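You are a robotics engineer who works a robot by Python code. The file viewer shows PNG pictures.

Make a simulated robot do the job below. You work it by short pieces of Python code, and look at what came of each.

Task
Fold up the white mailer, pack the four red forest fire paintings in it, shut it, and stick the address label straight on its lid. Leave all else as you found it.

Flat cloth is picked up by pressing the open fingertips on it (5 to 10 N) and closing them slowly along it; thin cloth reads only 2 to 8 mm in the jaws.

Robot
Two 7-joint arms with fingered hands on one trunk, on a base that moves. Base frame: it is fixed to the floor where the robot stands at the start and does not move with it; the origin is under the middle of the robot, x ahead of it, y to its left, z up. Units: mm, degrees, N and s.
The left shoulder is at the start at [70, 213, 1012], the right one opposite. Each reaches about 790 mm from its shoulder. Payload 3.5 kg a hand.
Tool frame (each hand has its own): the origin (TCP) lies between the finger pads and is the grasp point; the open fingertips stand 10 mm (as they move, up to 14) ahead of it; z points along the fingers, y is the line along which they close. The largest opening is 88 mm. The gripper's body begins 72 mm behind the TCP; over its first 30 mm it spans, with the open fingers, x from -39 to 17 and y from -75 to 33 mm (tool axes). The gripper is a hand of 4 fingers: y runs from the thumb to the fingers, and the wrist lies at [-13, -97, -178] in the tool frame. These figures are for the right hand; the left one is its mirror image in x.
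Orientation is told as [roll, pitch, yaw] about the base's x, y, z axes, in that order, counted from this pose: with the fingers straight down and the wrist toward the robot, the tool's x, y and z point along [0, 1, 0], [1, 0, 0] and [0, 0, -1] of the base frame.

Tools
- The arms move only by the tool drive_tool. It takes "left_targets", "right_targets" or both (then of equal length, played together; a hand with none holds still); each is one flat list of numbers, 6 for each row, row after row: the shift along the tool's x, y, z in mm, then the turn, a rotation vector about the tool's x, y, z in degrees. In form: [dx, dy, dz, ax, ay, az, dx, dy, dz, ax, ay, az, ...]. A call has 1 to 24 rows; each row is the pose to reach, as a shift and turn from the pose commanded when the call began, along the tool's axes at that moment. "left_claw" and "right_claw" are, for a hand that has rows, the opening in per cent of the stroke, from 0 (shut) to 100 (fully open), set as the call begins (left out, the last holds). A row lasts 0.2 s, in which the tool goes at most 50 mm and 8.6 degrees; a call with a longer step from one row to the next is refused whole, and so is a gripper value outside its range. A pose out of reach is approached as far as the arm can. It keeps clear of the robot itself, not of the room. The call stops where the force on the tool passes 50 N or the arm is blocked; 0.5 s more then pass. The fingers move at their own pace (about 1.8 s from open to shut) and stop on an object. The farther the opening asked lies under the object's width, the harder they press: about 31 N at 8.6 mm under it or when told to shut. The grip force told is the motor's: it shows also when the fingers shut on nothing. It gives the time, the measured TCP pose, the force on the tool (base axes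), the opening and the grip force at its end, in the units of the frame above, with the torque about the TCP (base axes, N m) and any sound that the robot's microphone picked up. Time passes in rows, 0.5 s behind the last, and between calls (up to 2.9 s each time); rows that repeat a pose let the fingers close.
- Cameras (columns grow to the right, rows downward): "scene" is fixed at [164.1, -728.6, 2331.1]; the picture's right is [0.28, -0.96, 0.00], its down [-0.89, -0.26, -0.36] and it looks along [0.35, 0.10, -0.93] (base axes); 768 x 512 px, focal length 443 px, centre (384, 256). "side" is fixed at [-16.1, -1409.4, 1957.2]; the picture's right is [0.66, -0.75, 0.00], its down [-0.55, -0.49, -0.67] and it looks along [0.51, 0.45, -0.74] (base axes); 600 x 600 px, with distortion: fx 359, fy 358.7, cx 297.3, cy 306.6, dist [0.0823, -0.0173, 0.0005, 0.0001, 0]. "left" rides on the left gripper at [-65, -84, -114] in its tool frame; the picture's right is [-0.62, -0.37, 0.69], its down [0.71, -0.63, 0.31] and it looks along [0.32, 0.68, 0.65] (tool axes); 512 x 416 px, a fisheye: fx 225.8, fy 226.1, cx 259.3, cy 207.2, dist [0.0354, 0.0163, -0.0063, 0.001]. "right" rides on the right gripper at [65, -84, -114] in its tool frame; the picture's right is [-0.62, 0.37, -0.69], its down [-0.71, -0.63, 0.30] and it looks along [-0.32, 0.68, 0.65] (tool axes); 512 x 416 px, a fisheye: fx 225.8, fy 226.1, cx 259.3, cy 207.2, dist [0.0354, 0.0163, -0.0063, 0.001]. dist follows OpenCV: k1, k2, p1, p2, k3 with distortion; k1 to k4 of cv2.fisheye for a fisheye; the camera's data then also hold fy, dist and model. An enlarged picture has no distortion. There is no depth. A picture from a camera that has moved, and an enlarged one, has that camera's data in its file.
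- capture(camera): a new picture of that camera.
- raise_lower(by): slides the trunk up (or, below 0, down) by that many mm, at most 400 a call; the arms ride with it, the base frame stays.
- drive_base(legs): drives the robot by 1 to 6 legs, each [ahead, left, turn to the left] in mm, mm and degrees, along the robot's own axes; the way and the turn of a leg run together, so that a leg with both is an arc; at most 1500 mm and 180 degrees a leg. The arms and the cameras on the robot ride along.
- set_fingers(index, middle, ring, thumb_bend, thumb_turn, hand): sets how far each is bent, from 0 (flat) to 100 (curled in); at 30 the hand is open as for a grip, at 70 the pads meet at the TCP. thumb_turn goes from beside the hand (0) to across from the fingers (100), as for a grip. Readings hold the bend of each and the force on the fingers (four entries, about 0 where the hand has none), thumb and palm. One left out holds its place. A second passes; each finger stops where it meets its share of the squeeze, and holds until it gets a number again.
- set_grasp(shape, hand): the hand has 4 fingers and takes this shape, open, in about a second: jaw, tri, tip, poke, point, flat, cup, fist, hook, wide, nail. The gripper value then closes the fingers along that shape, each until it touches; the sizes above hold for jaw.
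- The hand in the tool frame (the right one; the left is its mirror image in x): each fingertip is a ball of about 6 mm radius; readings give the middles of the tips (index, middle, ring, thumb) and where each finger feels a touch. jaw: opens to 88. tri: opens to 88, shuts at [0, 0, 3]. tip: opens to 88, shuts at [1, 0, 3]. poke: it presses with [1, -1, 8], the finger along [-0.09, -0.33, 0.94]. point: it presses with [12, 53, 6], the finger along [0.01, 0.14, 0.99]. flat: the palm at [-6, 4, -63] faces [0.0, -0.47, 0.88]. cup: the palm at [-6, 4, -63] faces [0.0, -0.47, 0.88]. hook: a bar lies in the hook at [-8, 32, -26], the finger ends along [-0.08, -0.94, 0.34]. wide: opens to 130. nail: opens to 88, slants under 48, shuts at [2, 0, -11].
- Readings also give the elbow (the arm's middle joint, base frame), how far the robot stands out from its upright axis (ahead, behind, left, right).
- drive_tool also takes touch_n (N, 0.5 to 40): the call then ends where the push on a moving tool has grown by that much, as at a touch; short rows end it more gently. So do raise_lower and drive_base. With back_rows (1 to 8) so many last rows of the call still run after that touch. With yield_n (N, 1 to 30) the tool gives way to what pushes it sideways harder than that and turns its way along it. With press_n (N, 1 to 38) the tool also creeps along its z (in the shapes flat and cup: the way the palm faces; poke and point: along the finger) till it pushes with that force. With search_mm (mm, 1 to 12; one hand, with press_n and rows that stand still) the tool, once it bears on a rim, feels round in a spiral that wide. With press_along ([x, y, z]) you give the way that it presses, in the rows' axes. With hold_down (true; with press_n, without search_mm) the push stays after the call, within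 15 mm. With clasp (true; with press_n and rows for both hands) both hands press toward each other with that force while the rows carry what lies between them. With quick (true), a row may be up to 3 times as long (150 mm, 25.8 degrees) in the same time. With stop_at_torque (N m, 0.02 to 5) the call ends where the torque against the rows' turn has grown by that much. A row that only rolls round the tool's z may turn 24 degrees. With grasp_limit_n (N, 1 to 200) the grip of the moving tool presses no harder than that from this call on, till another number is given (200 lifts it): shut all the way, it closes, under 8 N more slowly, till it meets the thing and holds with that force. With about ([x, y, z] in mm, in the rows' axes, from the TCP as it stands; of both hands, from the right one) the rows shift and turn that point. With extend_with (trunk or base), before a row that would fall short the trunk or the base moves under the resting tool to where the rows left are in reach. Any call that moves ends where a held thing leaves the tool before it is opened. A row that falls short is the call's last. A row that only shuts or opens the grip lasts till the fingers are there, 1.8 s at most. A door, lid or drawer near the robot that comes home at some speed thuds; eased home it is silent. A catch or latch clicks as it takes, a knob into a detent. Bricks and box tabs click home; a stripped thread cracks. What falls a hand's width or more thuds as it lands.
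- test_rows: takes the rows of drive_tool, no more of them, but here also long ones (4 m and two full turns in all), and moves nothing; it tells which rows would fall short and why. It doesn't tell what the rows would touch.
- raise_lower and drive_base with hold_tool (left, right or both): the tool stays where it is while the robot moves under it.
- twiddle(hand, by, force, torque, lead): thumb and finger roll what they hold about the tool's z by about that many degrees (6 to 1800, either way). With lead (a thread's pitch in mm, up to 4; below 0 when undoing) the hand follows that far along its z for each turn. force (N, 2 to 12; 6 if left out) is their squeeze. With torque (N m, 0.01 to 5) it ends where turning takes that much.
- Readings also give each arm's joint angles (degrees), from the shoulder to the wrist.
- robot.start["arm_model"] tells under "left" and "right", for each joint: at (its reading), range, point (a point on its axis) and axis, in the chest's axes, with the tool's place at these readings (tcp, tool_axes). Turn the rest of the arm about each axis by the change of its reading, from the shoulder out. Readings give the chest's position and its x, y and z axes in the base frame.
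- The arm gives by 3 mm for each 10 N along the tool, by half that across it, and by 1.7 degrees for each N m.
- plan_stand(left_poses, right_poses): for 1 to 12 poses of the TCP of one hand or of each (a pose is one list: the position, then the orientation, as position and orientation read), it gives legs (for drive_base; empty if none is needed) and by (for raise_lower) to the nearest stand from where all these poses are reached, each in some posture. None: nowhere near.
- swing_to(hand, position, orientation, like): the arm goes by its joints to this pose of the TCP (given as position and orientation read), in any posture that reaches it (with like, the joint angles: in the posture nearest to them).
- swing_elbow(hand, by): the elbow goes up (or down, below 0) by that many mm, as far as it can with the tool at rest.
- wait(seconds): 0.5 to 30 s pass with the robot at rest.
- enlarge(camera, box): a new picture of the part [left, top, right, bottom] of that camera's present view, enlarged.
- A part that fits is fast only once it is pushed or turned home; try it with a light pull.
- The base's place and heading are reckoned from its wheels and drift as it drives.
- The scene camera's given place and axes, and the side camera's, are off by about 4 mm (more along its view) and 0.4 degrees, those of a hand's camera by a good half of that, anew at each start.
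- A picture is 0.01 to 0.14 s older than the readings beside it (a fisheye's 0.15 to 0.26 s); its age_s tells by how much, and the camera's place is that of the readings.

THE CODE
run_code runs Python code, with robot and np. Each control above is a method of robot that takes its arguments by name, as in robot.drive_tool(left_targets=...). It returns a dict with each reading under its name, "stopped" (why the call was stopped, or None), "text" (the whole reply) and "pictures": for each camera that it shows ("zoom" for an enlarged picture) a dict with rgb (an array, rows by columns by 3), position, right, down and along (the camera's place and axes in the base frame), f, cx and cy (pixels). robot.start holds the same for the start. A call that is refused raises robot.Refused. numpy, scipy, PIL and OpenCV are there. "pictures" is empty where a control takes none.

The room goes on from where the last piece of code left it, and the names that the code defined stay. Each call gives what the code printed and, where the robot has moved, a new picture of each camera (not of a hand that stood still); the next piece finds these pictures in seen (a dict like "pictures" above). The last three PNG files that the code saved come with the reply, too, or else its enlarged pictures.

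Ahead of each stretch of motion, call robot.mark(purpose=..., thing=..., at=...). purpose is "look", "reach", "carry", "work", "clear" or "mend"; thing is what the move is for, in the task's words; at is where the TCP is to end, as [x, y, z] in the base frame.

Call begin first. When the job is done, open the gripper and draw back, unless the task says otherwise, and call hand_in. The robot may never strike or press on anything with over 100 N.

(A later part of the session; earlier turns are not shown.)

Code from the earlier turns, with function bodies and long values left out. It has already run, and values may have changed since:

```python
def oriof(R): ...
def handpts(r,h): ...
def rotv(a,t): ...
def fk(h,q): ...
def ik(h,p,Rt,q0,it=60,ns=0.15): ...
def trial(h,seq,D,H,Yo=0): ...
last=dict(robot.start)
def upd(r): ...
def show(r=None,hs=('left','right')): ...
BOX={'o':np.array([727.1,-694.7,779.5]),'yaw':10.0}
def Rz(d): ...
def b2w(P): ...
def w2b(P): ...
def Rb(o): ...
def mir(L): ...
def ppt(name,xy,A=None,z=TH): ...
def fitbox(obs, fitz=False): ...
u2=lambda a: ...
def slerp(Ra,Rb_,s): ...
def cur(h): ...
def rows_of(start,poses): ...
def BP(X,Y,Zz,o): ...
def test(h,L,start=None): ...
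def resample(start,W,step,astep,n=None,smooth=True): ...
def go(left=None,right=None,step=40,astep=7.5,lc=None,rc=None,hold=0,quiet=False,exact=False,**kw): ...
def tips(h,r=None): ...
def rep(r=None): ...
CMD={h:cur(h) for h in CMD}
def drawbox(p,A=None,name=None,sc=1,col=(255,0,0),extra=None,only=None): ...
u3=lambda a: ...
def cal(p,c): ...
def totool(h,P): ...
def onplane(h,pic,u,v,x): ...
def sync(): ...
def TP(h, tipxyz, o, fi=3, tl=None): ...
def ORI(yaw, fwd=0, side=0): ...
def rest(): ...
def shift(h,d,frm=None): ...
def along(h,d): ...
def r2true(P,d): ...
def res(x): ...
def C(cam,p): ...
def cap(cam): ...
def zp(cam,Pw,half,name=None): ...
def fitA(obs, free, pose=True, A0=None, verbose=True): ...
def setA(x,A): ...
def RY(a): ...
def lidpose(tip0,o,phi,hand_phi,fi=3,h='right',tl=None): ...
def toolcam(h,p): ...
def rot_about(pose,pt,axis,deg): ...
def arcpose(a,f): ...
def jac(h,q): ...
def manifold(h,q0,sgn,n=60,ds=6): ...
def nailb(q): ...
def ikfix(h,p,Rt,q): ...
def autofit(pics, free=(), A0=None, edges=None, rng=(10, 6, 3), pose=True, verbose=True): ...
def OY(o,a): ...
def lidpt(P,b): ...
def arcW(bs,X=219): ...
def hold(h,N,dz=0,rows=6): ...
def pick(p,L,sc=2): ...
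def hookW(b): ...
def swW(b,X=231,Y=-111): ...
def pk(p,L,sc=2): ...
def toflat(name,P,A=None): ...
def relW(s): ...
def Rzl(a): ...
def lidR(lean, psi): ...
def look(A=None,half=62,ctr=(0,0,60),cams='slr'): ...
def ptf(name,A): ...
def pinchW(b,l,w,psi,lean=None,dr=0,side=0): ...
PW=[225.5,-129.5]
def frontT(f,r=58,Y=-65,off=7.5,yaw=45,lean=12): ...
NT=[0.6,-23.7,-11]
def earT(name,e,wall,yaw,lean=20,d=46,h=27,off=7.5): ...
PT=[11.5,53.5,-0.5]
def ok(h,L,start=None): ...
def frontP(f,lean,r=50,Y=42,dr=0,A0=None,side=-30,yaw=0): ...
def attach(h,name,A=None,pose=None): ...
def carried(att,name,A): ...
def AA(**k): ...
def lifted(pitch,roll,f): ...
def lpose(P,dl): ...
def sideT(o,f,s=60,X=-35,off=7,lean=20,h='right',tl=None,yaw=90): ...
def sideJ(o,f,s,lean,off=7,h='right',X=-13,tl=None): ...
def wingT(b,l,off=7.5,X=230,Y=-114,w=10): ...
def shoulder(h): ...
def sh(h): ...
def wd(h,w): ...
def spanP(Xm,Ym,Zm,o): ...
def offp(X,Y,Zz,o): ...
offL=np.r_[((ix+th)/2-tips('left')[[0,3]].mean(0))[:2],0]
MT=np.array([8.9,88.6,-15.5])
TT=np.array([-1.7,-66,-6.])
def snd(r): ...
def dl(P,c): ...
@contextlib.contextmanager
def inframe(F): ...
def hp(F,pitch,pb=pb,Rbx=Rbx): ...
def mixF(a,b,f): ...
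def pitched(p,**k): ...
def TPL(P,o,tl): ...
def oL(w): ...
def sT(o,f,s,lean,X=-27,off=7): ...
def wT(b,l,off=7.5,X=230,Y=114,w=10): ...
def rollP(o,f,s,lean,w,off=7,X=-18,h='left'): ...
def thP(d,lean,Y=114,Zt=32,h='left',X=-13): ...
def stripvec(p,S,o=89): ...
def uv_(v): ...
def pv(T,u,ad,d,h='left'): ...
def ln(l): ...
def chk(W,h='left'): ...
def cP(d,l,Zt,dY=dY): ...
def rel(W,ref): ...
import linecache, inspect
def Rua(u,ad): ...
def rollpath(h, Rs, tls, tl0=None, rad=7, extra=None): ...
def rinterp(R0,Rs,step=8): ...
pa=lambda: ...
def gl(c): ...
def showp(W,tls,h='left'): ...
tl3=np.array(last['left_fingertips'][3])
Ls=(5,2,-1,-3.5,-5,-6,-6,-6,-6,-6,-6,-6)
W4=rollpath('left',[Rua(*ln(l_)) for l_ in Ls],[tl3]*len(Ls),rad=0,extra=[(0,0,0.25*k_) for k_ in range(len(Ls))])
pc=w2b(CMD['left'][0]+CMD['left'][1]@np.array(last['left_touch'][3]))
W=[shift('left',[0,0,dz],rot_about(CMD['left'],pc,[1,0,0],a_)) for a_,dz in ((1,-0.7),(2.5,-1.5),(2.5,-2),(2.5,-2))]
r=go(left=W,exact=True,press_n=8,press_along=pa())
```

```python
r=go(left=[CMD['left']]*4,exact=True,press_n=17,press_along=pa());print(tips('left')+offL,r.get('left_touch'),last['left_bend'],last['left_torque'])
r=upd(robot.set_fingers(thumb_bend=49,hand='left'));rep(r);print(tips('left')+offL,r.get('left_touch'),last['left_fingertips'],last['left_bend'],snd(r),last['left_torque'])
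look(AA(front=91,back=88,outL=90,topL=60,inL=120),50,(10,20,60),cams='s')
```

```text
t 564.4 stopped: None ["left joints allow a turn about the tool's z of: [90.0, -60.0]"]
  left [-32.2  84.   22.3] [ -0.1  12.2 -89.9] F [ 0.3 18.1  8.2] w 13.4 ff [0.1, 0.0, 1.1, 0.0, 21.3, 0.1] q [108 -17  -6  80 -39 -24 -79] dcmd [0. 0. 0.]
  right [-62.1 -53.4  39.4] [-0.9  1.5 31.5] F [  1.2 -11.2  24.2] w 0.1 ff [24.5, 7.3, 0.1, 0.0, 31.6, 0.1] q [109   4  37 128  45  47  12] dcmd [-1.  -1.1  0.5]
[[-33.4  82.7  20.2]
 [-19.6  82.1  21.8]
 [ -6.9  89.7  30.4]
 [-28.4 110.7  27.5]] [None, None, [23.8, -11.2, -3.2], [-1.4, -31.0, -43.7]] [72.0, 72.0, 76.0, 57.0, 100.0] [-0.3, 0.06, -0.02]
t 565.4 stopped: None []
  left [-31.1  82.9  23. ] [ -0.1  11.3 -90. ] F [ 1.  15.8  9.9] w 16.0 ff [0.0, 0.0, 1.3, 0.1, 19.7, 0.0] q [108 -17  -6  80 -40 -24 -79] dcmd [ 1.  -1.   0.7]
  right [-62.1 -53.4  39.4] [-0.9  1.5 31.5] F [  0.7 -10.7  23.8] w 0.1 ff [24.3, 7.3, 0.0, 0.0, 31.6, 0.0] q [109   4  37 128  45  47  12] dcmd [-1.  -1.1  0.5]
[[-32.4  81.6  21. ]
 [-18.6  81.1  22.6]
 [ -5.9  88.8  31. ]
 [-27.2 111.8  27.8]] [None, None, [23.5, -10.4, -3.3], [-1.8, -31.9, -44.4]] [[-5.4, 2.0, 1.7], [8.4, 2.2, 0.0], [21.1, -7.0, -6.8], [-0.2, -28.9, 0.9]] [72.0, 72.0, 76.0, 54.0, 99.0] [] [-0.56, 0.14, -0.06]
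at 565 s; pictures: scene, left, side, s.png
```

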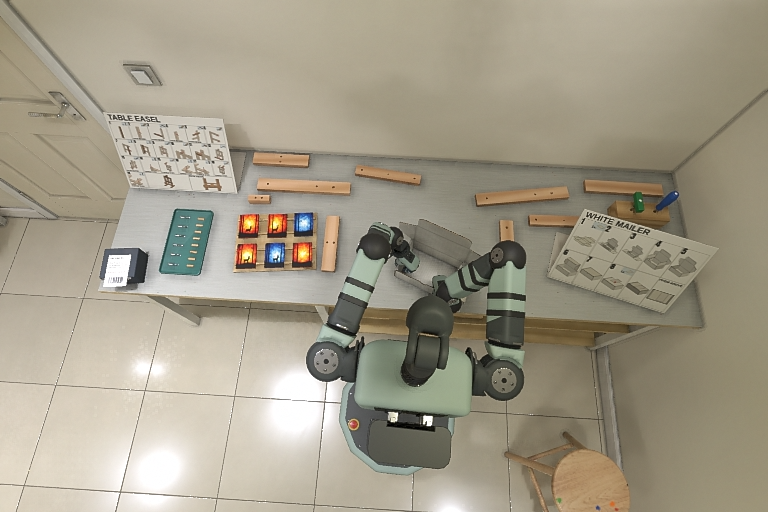

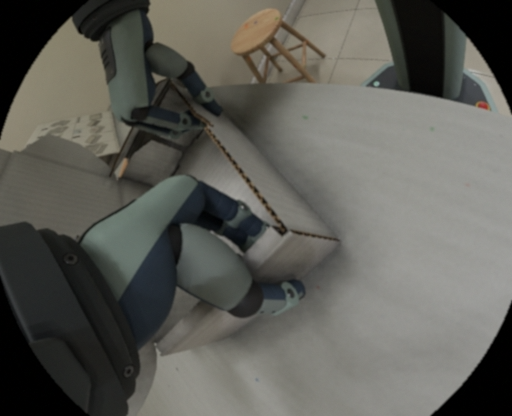

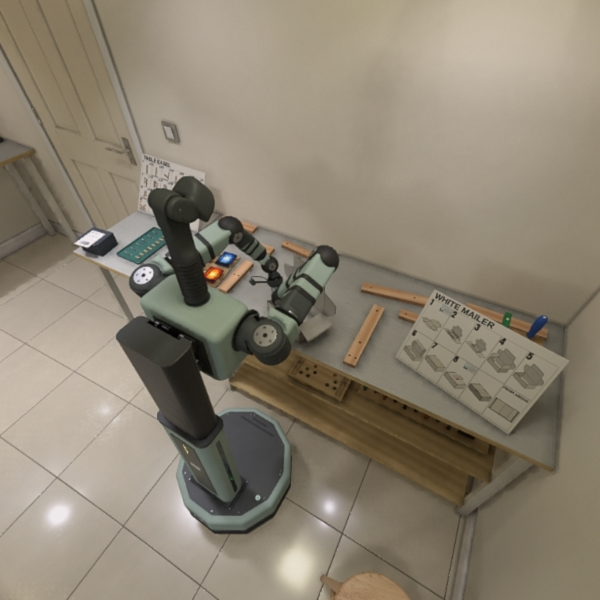

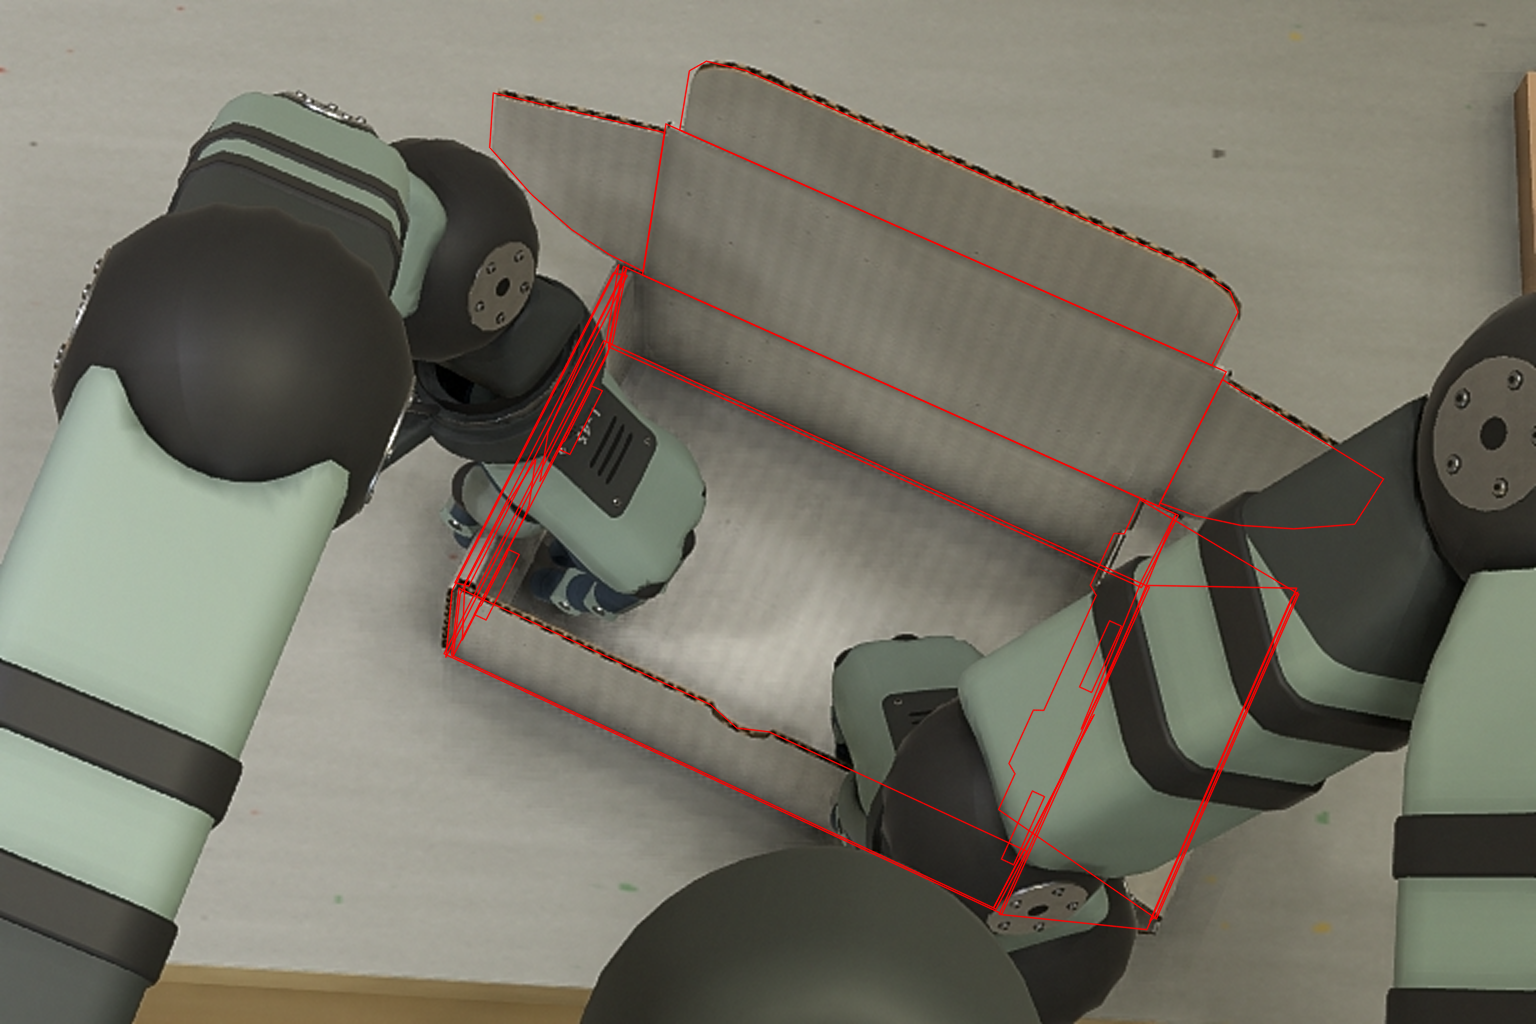

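```python
r=upd(robot.set_fingers(middle=86,hand='left'));rep(r);print(tips('left')+offL,r.get('left_touch'),last['left_fingertips'],last['left_bend'],snd(r),last['left_torque'])
look(AA(front=91,back=88,outL=90,topL=60,inL=120),50,(10,20,60),cams='s');p6=zp('right',b2w([-64,105,62]),12,'c.png')
```

```text
t 566.2 stopped: None []
  left [-31.2  83.1  22.7] [ -0.2  11.4 -89.9] F [ 0.6 15.8  8.3] w 14.8 ff [0.1, 4.0, 0.0, 0.1, 23.1, 0.1] q [108 -17  -6  80 -40 -24 -79] dcmd [ 1.  -0.8  0.4]
  right [-62.1 -53.4  39.4] [-0.9  1.5 31.5] F [  0.4 -11.3  24.3] w 0.1 ff [24.2, 7.2, 0.0, 0.0, 31.6, 0.0] q [109   4  37 128  45  47  12] dcmd [-1.  -1.1  0.5]
[[-32.5  81.8  20.7]
 [-19.2  90.7  38.7]
 [ -6.1  90.2  32.7]
 [-26.6 110.8  27.4]] [None, [10.6, -15.9, -10.0], None, [-2.1, -31.7, -44.5]] [[-5.4, 2.0, 1.7], [7.8, -10.3, -14.2], [20.9, -8.6, -8.5], [0.5, -27.7, 0.8]] [72.0, 81.0, 76.0, 50.0, 100.0] [] [-0.49, 0.15, -0.08]
at 566 s; pictures: scene, side, s.png, c.png
```

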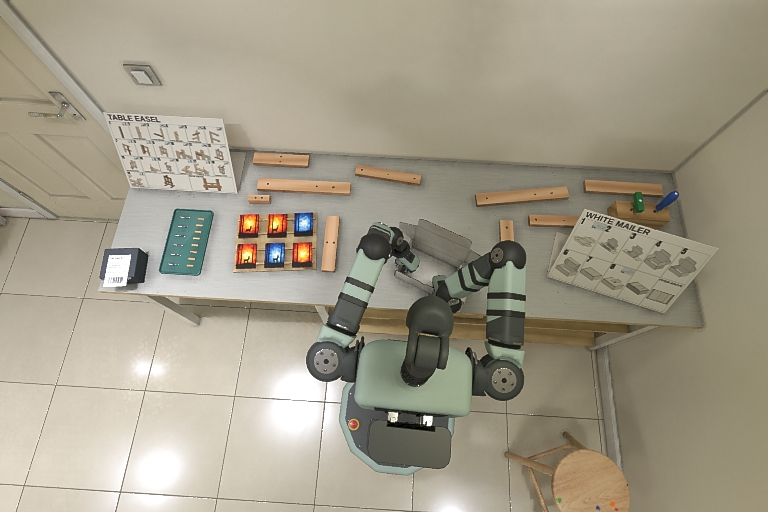

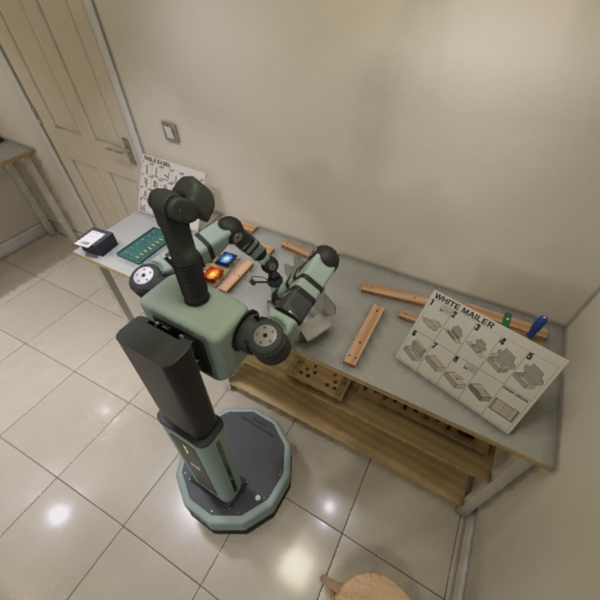

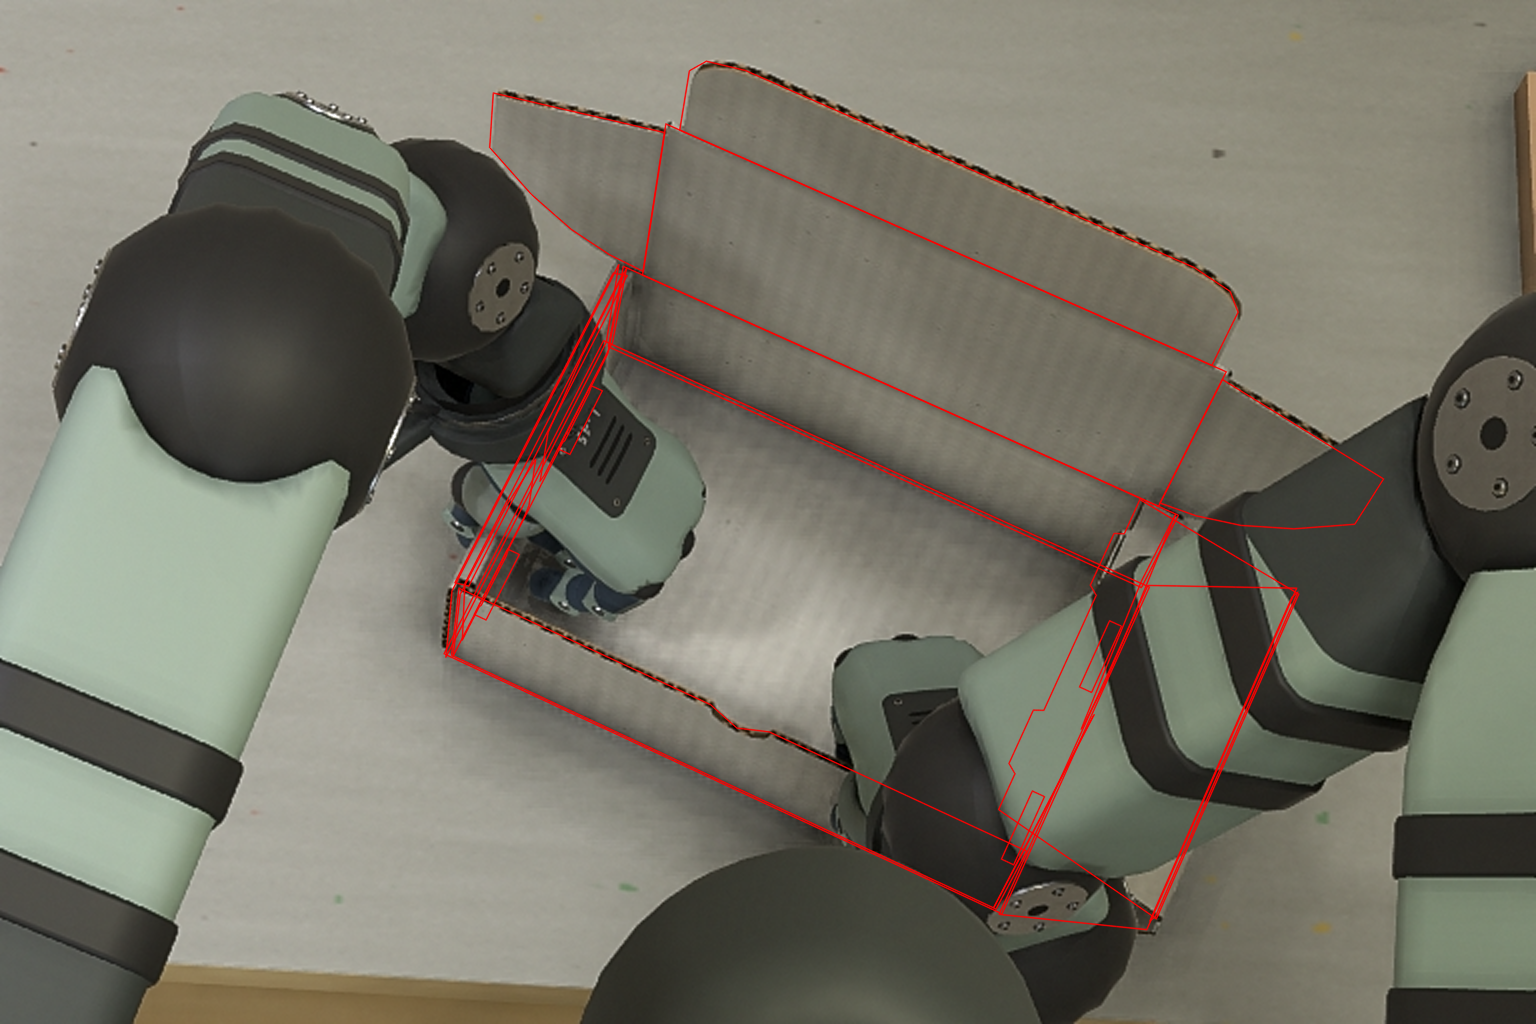

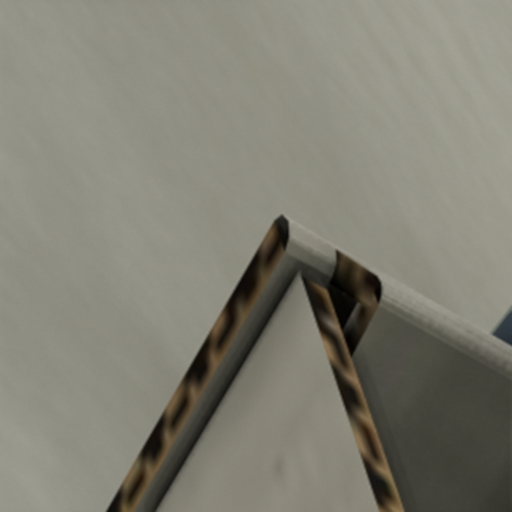

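```python
print(PT,MT,TT,NT,PW if np.size(PW)<20 else '')
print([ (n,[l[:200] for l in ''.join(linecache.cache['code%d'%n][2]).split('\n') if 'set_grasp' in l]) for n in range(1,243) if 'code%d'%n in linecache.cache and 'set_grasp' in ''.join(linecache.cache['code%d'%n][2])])
rest()
def ridP(Zz,Y=102.3,X=-55,yaw=30,lean=16,side=0): return TP('right',[X,Y,Zz],ORI(yaw,lean,side),tl=PT)
w=ridP(81)
for nm,t in (('tip',PT),('knuckle',[12,62,-75]),('fist',[-9,20,-10]),('fist2',[-25,25,-12]),('cam',[65,-84,-114]),('wrist',[-13,-97,-178]),('thumbside',[23,-20,-60])): print(nm,w2b(w[0]+w[1]@np.array(t,float)))
wl=CMD['left']
for nm,t in (('Lcam',[-65,-84,-114]),('Lring',[-30,-60,-135]),('Lidx',[-20,20,-65]),('Lthumb',[-17,-40,-60])): print(nm,w2b(wl[0]+wl[1]@np.array(t,float))+offL)
print(wd('right',w),w2b(sh('right')))
UP=shift('right',[0,0,52]);print(ok('right',resample(CMD['right'],[UP,ridP(105,70,-75),ridP(96),ridP(78)],40,7.5)))
```

```text
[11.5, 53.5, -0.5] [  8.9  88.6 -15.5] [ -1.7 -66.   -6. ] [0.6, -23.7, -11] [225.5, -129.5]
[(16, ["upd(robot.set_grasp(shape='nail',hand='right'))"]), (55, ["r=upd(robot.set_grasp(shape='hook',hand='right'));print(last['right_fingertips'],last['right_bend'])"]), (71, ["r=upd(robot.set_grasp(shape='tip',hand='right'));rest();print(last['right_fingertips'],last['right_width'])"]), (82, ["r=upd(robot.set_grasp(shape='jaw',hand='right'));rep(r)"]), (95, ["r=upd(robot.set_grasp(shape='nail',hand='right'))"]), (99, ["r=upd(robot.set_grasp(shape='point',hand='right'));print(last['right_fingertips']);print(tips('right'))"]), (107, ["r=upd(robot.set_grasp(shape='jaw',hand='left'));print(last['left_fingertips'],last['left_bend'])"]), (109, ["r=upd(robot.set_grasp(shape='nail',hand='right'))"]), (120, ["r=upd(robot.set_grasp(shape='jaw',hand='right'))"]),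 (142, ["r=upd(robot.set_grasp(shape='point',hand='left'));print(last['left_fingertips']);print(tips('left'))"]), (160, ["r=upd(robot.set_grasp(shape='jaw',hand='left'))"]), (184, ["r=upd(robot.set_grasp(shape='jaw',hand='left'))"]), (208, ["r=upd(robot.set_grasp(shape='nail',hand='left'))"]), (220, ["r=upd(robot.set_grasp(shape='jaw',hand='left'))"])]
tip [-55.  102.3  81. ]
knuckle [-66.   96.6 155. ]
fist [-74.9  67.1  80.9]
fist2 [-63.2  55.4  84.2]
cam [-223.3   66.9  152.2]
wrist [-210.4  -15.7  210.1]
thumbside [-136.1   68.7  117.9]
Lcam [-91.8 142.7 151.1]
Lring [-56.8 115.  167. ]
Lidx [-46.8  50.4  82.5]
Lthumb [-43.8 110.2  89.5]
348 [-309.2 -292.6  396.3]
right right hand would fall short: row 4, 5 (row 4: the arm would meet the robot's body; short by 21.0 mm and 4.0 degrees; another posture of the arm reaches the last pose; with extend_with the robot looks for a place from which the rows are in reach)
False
at 566 s; pictures: scene, side
```

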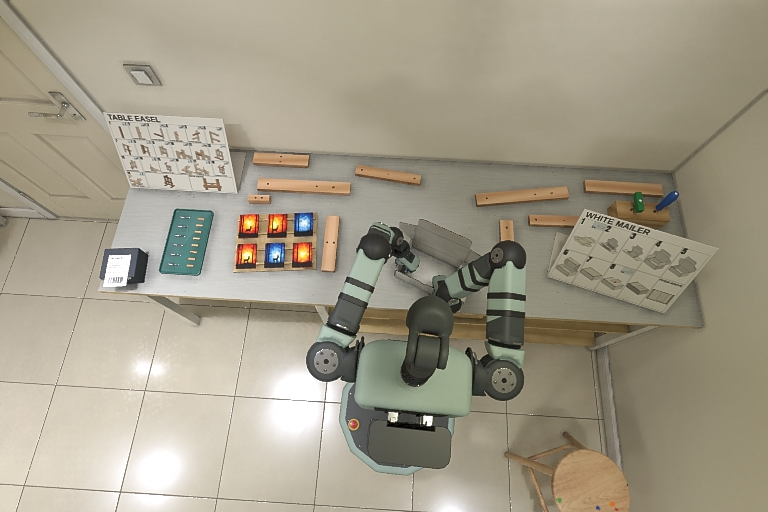

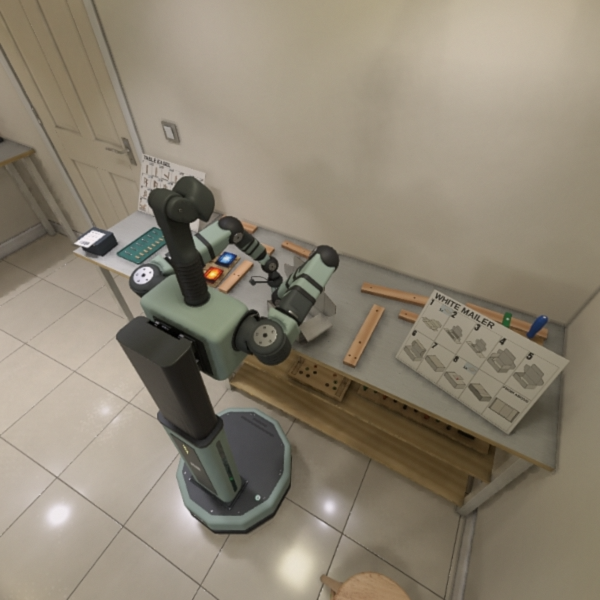

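```python
def okq(h,L,start=None):
    t=robot.test_rows(**{h+'_targets':rows_of(start or CMD[h],L)})['text'].split('\n')[0];return t
for yaw,lean,side in ((20,16,0),(30,16,0),(30,8,0),(40,12,0),(20,8,10),(30,10,10),(10,8,10)):
    mid=ridP(112,45,-45,yaw,lean,side)
    L=resample(CMD['right'],[UP,mid,ridP(100,yaw=yaw,lean=lean,side=side),ridP(76,yaw=yaw,lean=lean,side=side)],40,7.5)
    w=L[-1];print(yaw,lean,side,len(L),okq('right',L)[:150],[w2b(w[0]+w[1]@np.array(t,float)).round(0).tolist() for t in ([-33,28,-14],[-39,30,-60],[12,62,-75])])
```

```text
20 16 0 7 right hand would fall short: row 4, 5, 6, 7 (row 4: the arm would meet the robot's body; short by 10.0 mm and 3.0 degrees; another posture of the arm  [[-66.0, 51.0, 82.0], [-74.0, 42.0, 127.0], [-67.0, 99.0, 150.0]]
30 16 0 6 right hand would fall short: row 4, 5 (row 4: the arm would meet the robot's body; short by 14.0 mm and 3.0 degrees; another posture of the arm reache [[-57.0, 50.0, 82.0], [-64.0, 39.0, 127.0], [-66.0, 97.0, 150.0]]
30 8 0 6 every row is in reach [[-56.0, 50.0, 86.0], [-57.0, 43.0, 132.0], [-57.0, 102.0, 151.0]]
40 12 0 6 every row is in reach [[-48.0, 50.0, 84.0], [-50.0, 41.0, 129.0], [-61.0, 98.0, 151.0]]
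20 8 10 6 every row is in reach [[-64.0, 50.0, 78.0], [-63.0, 36.0, 122.0], [-52.0, 90.0, 150.0]]
30 10 10 6 every row is in reach [[-55.0, 49.0, 77.0], [-53.0, 34.0, 121.0], [-53.0, 89.0, 150.0]]
10 8 10 7 every row is in reach [[-73.0, 52.0, 78.0], [-74.0, 38.0, 122.0], [-55.0, 90.0, 150.0]]
at 566 s; pictures: scene, side
```

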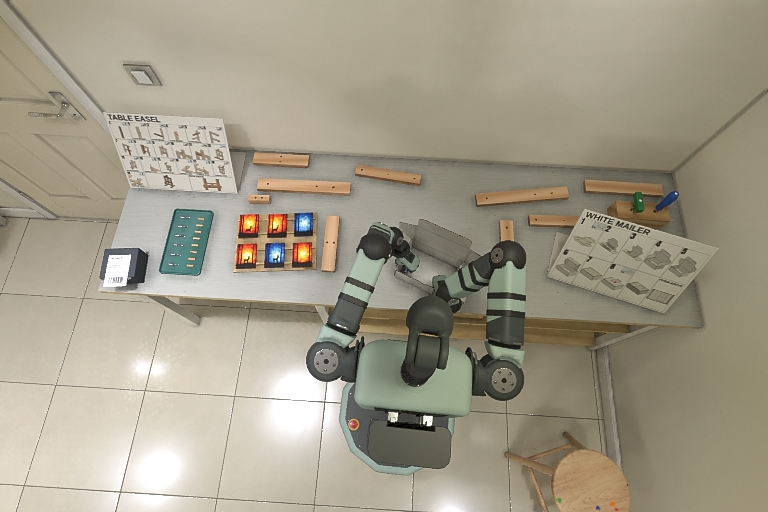

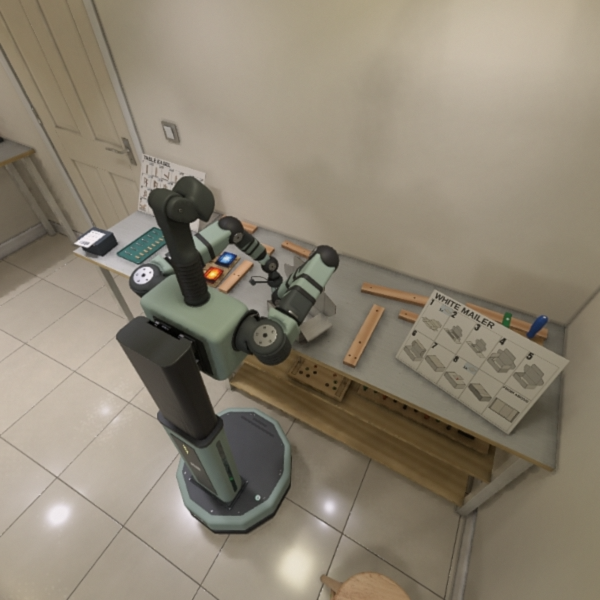

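```python
r=go(left=[CMD['left']]*6,exact=True,press_n=4,press_along=pa());print(tips('left')+offL,r.get('left_touch'),last['left_bend'],last['left_torque'],snd(r))
look(AA(front=91,back=88,outL=90,topL=60,inL=120),50,(10,20,60),cams='s')
```

```text
t 567.6 stopped: None ["left joints allow a turn about the tool's z of: [90.0, -70.0]"]
  left [-31.6  83.5  21.8] [ -0.4  11.6 -90.3] F [0.6 4.7 5.4] w 14.5 ff [0.1, 2.6, 0.0, 0.0, 8.9, 0.1] q [107 -17  -6  80 -40 -25 -79] dcmd [0. 0. 0.]
  right [-62.9 -53.2  37.9] [-0.6  1.4 31.5] F [-0.6 -8.9 23.5] w 0.1 ff [24.0, 7.1, 0.0, 0.1, 31.9, 0.0] q [109   4  37 128  45  47  12] dcmd [ 0.6  0.5 -0.3]
[[-32.9  82.2  19.8]
 [-19.7  89.3  44.6]
 [ -6.4  90.4  31.7]
 [-26.8 111.1  26.6]] [None, [9.9, -16.9, -17.9], None, [-0.5, -31.4, -44.6]] [72.0, 84.0, 76.0, 60.0, 100.0] [-0.07, 0.03, -0.02] []
at 568 s; pictures: scene, side, s.png
```

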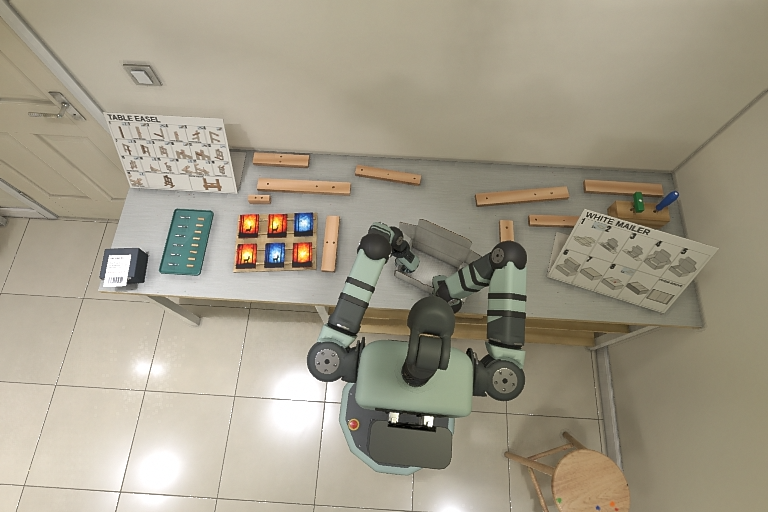

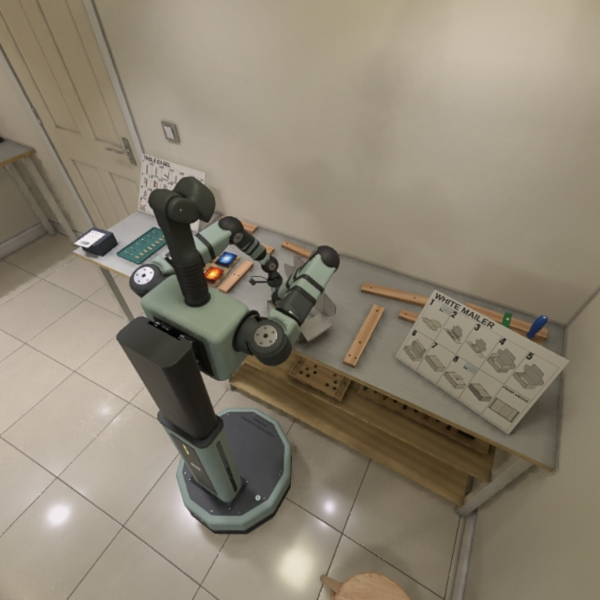

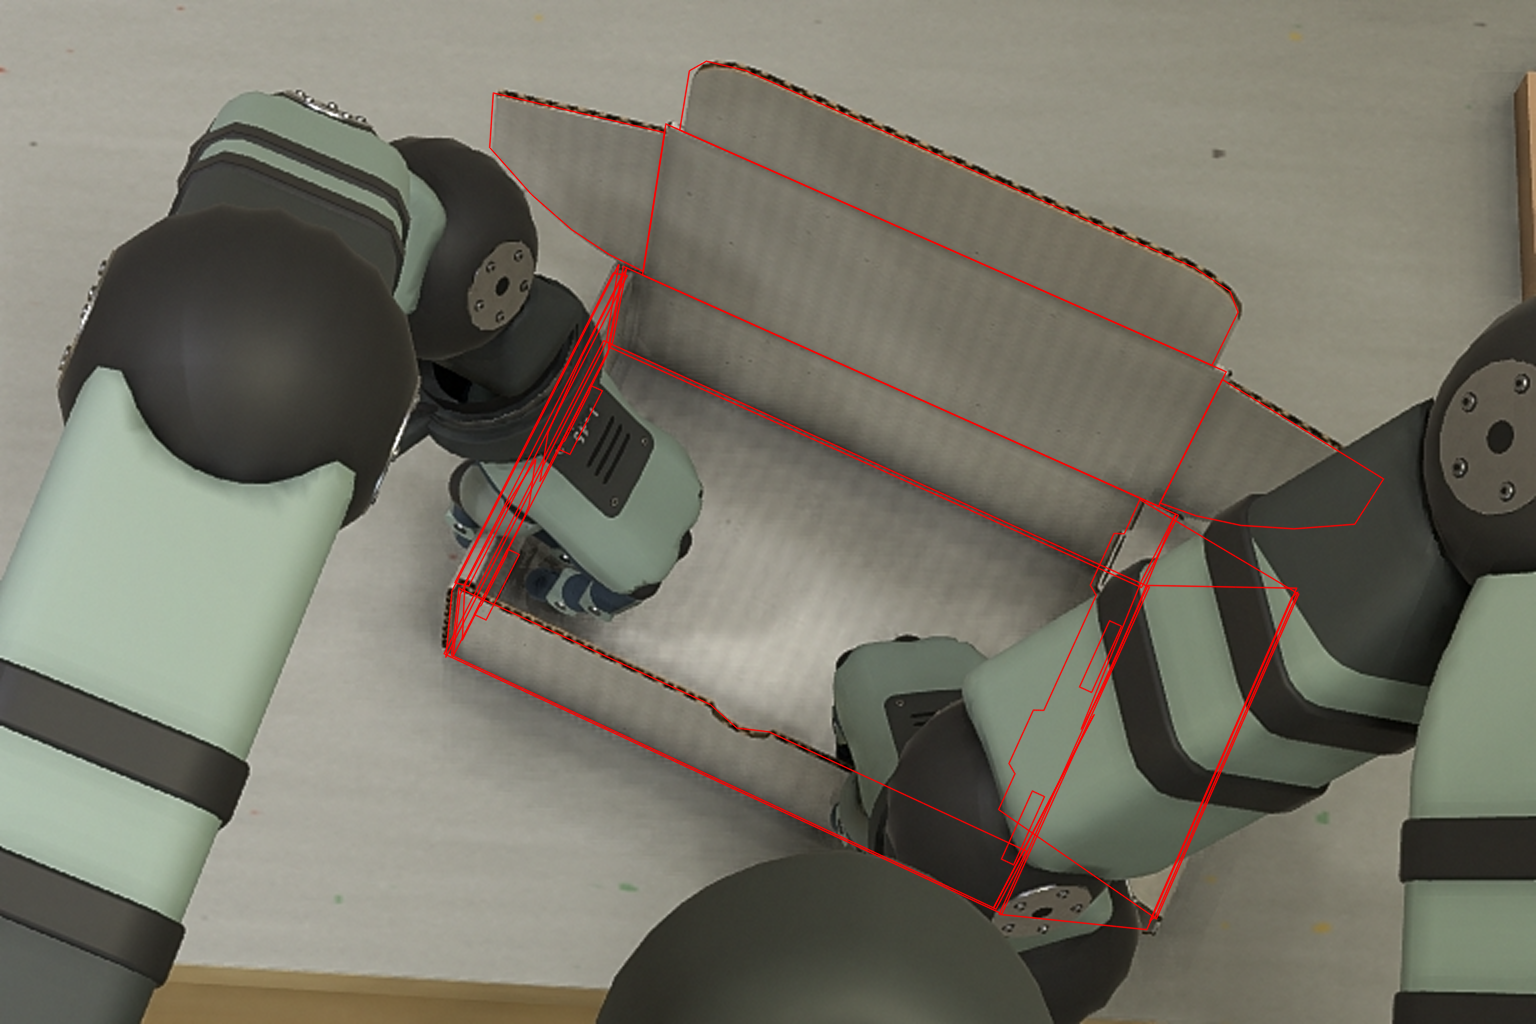

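```python
r=upd(robot.set_fingers(index=84,ring=84,hand='left'));rep(r);print(tips('left')+offL,r.get('left_touch'),last['left_fingertips'],last['left_bend'],snd(r),last['left_torque'])
look(AA(front=91,back=88,outL=90,topL=60,inL=120),50,(10,20,60),cams='s')
```

```text
t 568.6 stopped: None []
  left [-31.6  83.6  21.7] [ -0.4  11.6 -90.3] F [-0.1  4.7  5.8] w 6.6 ff [0.2, 0.0, 2.1, 0.0, 9.0, 0.0] q [107 -17  -6  80 -40 -25 -79] dcmd [-0.   0.1 -0.1]
  right [-62.9 -53.2  37.8] [-0.6  1.4 31.5] F [ 0.4 -8.3 24. ] w 0.1 ff [24.0, 7.2, 0.1, 0.1, 31.7, 0.0] q [109   4  37 128  45  47  12] dcmd [ 0.6  0.5 -0.4]
[[-31.3  90.7  32.9]
 [-19.6  89.   49.6]
 [ -6.7  90.6  38.1]
 [-26.8 111.2  26.5]] [None, None, [23.4, -15.0, -11.2], [-0.7, -30.8, -43.8]] [[-4.0, -8.9, -9.6], [7.6, -10.7, -26.3], [20.6, -10.0, -14.8], [0.5, -27.7, 0.8]] [79.0, 86.0, 80.0, 50.0, 100.0] [] [-0.13, 0.01, -0.05]
at 569 s; pictures: scene, left, side, s.png
```

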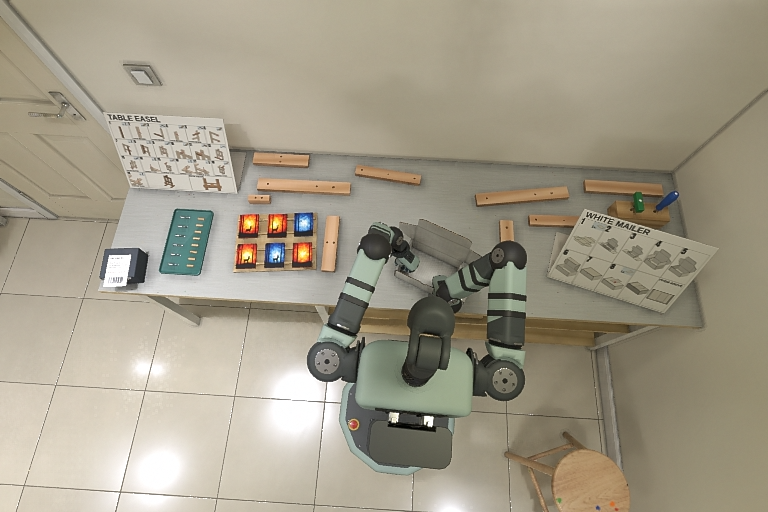

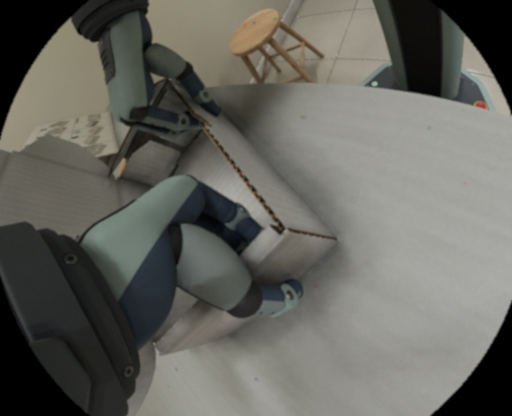

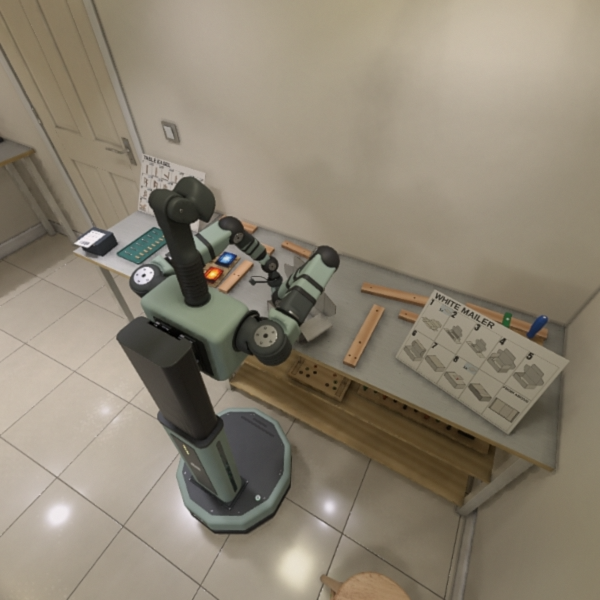

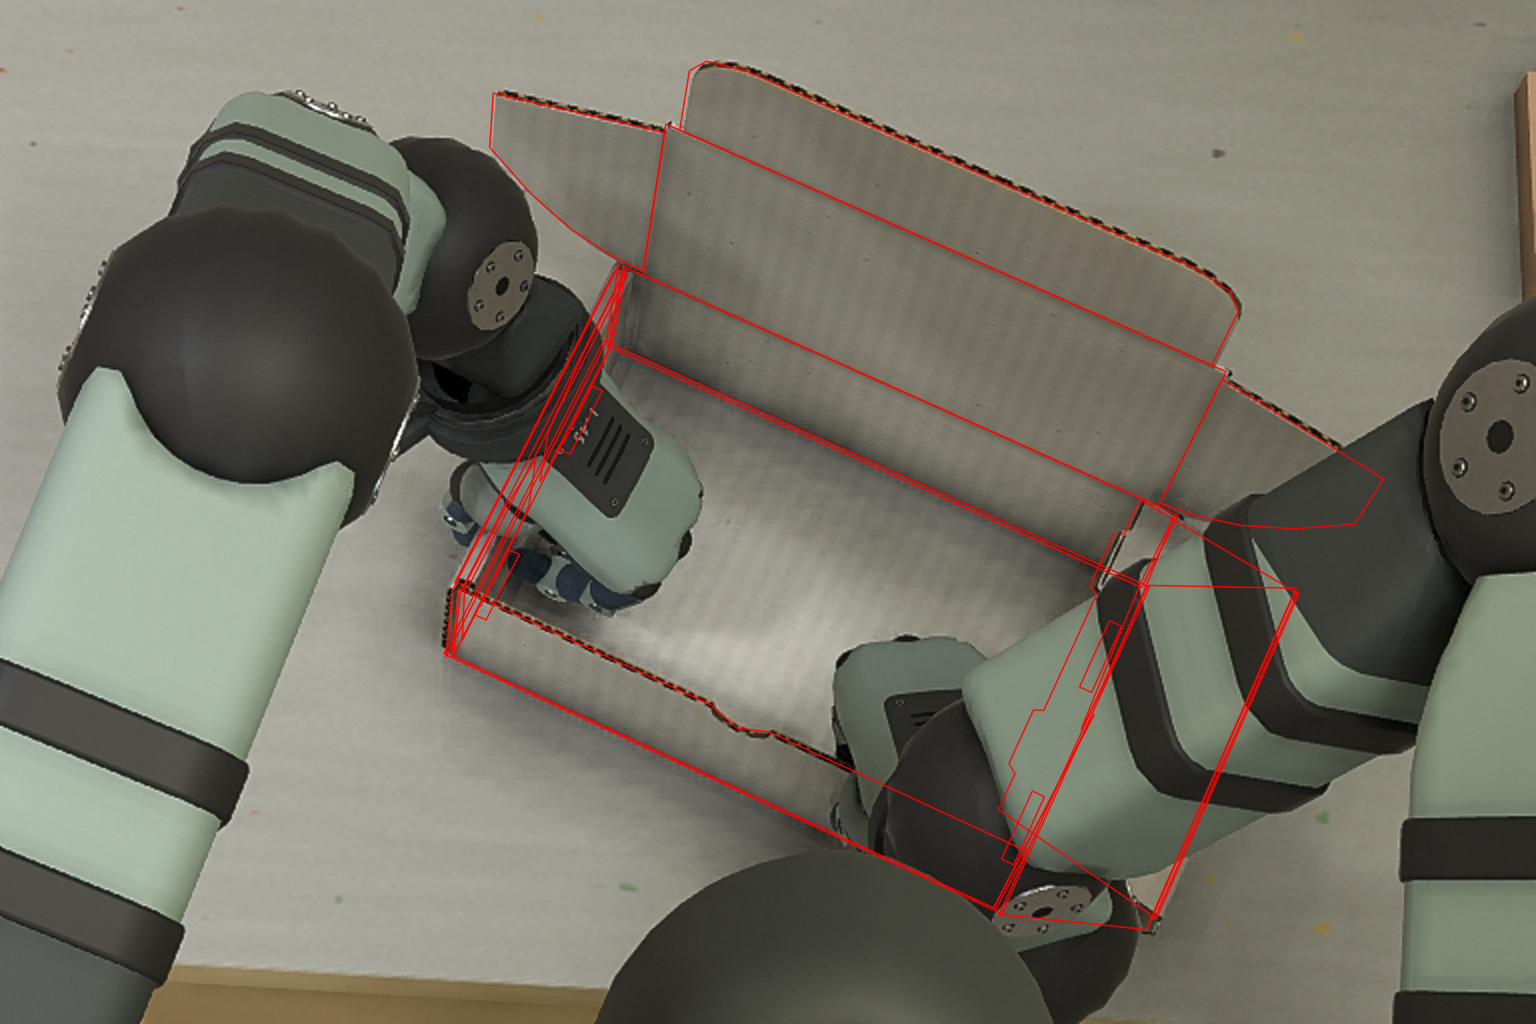

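```python
rest();pc=w2b(CMD['left'][0]+CMD['left'][1]@np.array(last['left_touch'][3]))
W=[shift('left',[0,0,dz],rot_about(CMD['left'],pc,[1,0,0],a_)) for a_,dz in ((1.5,-0.3),(3.5,-0.7),(5,-1),(5,-1),(5,-1))]
assert ok('left',W)
r=go(left=W,exact=True,press_n=4.5,press_along=pa());print(tips('left')+offL,r.get('left_touch'),last['left_fingertips'],last['left_bend'],snd(r),last['left_torque'])
look(AA(front=91,back=88,outL=90,topL=60,inL=120),50,(10,20,60),cams='s');p6=zp('right',b2w([-64,105,62]),12,'c.png')
```

```text
t 569.8 stopped: None ["left joints allow a turn about the tool's z of: [80.0, -40.0]"]
  left [-33.8  87.6  21.5] [  0.4  15.8 -90.3] F [-3.6  4.   8.1] w 6.9 ff [5.4, 0.6, 9.9, 0.0, 21.5, 0.0] q [109 -20  -7  82 -37 -23 -78] dcmd [0. 0. 0.]
  right [-62.9 -53.2  37.8] [-0.7  1.3 31.5] F [ 1.  -7.9 24.5] w 0.1 ff [24.5, 7.5, 0.1, 0.0, 31.7, 0.0] q [108   4  37 128  44  47  12] dcmd [-1.2 -0.7 -0.7]
[[-33.5  92.   33.7]
 [-22.2  91.   49.8]
 [ -7.9  91.2  37.5]
 [-23.3 110.1  31.8]] [[-7.0, -11.2, -5.8], [8.4, -16.6, -24.5], [23.6, -13.0, -10.9], [4.2, -31.1, -43.9]] [[-3.8, -7.2, -10.6], [7.6, -10.7, -26.3], [21.8, -7.6, -14.3], [6.2, -24.2, -3.8]] [79.0, 86.0, 79.0, 50.0, 100.0] [] [-0.61, -0.35, 0.01]
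at 570 s; pictures: scene, left, side, s.png, c.png
```

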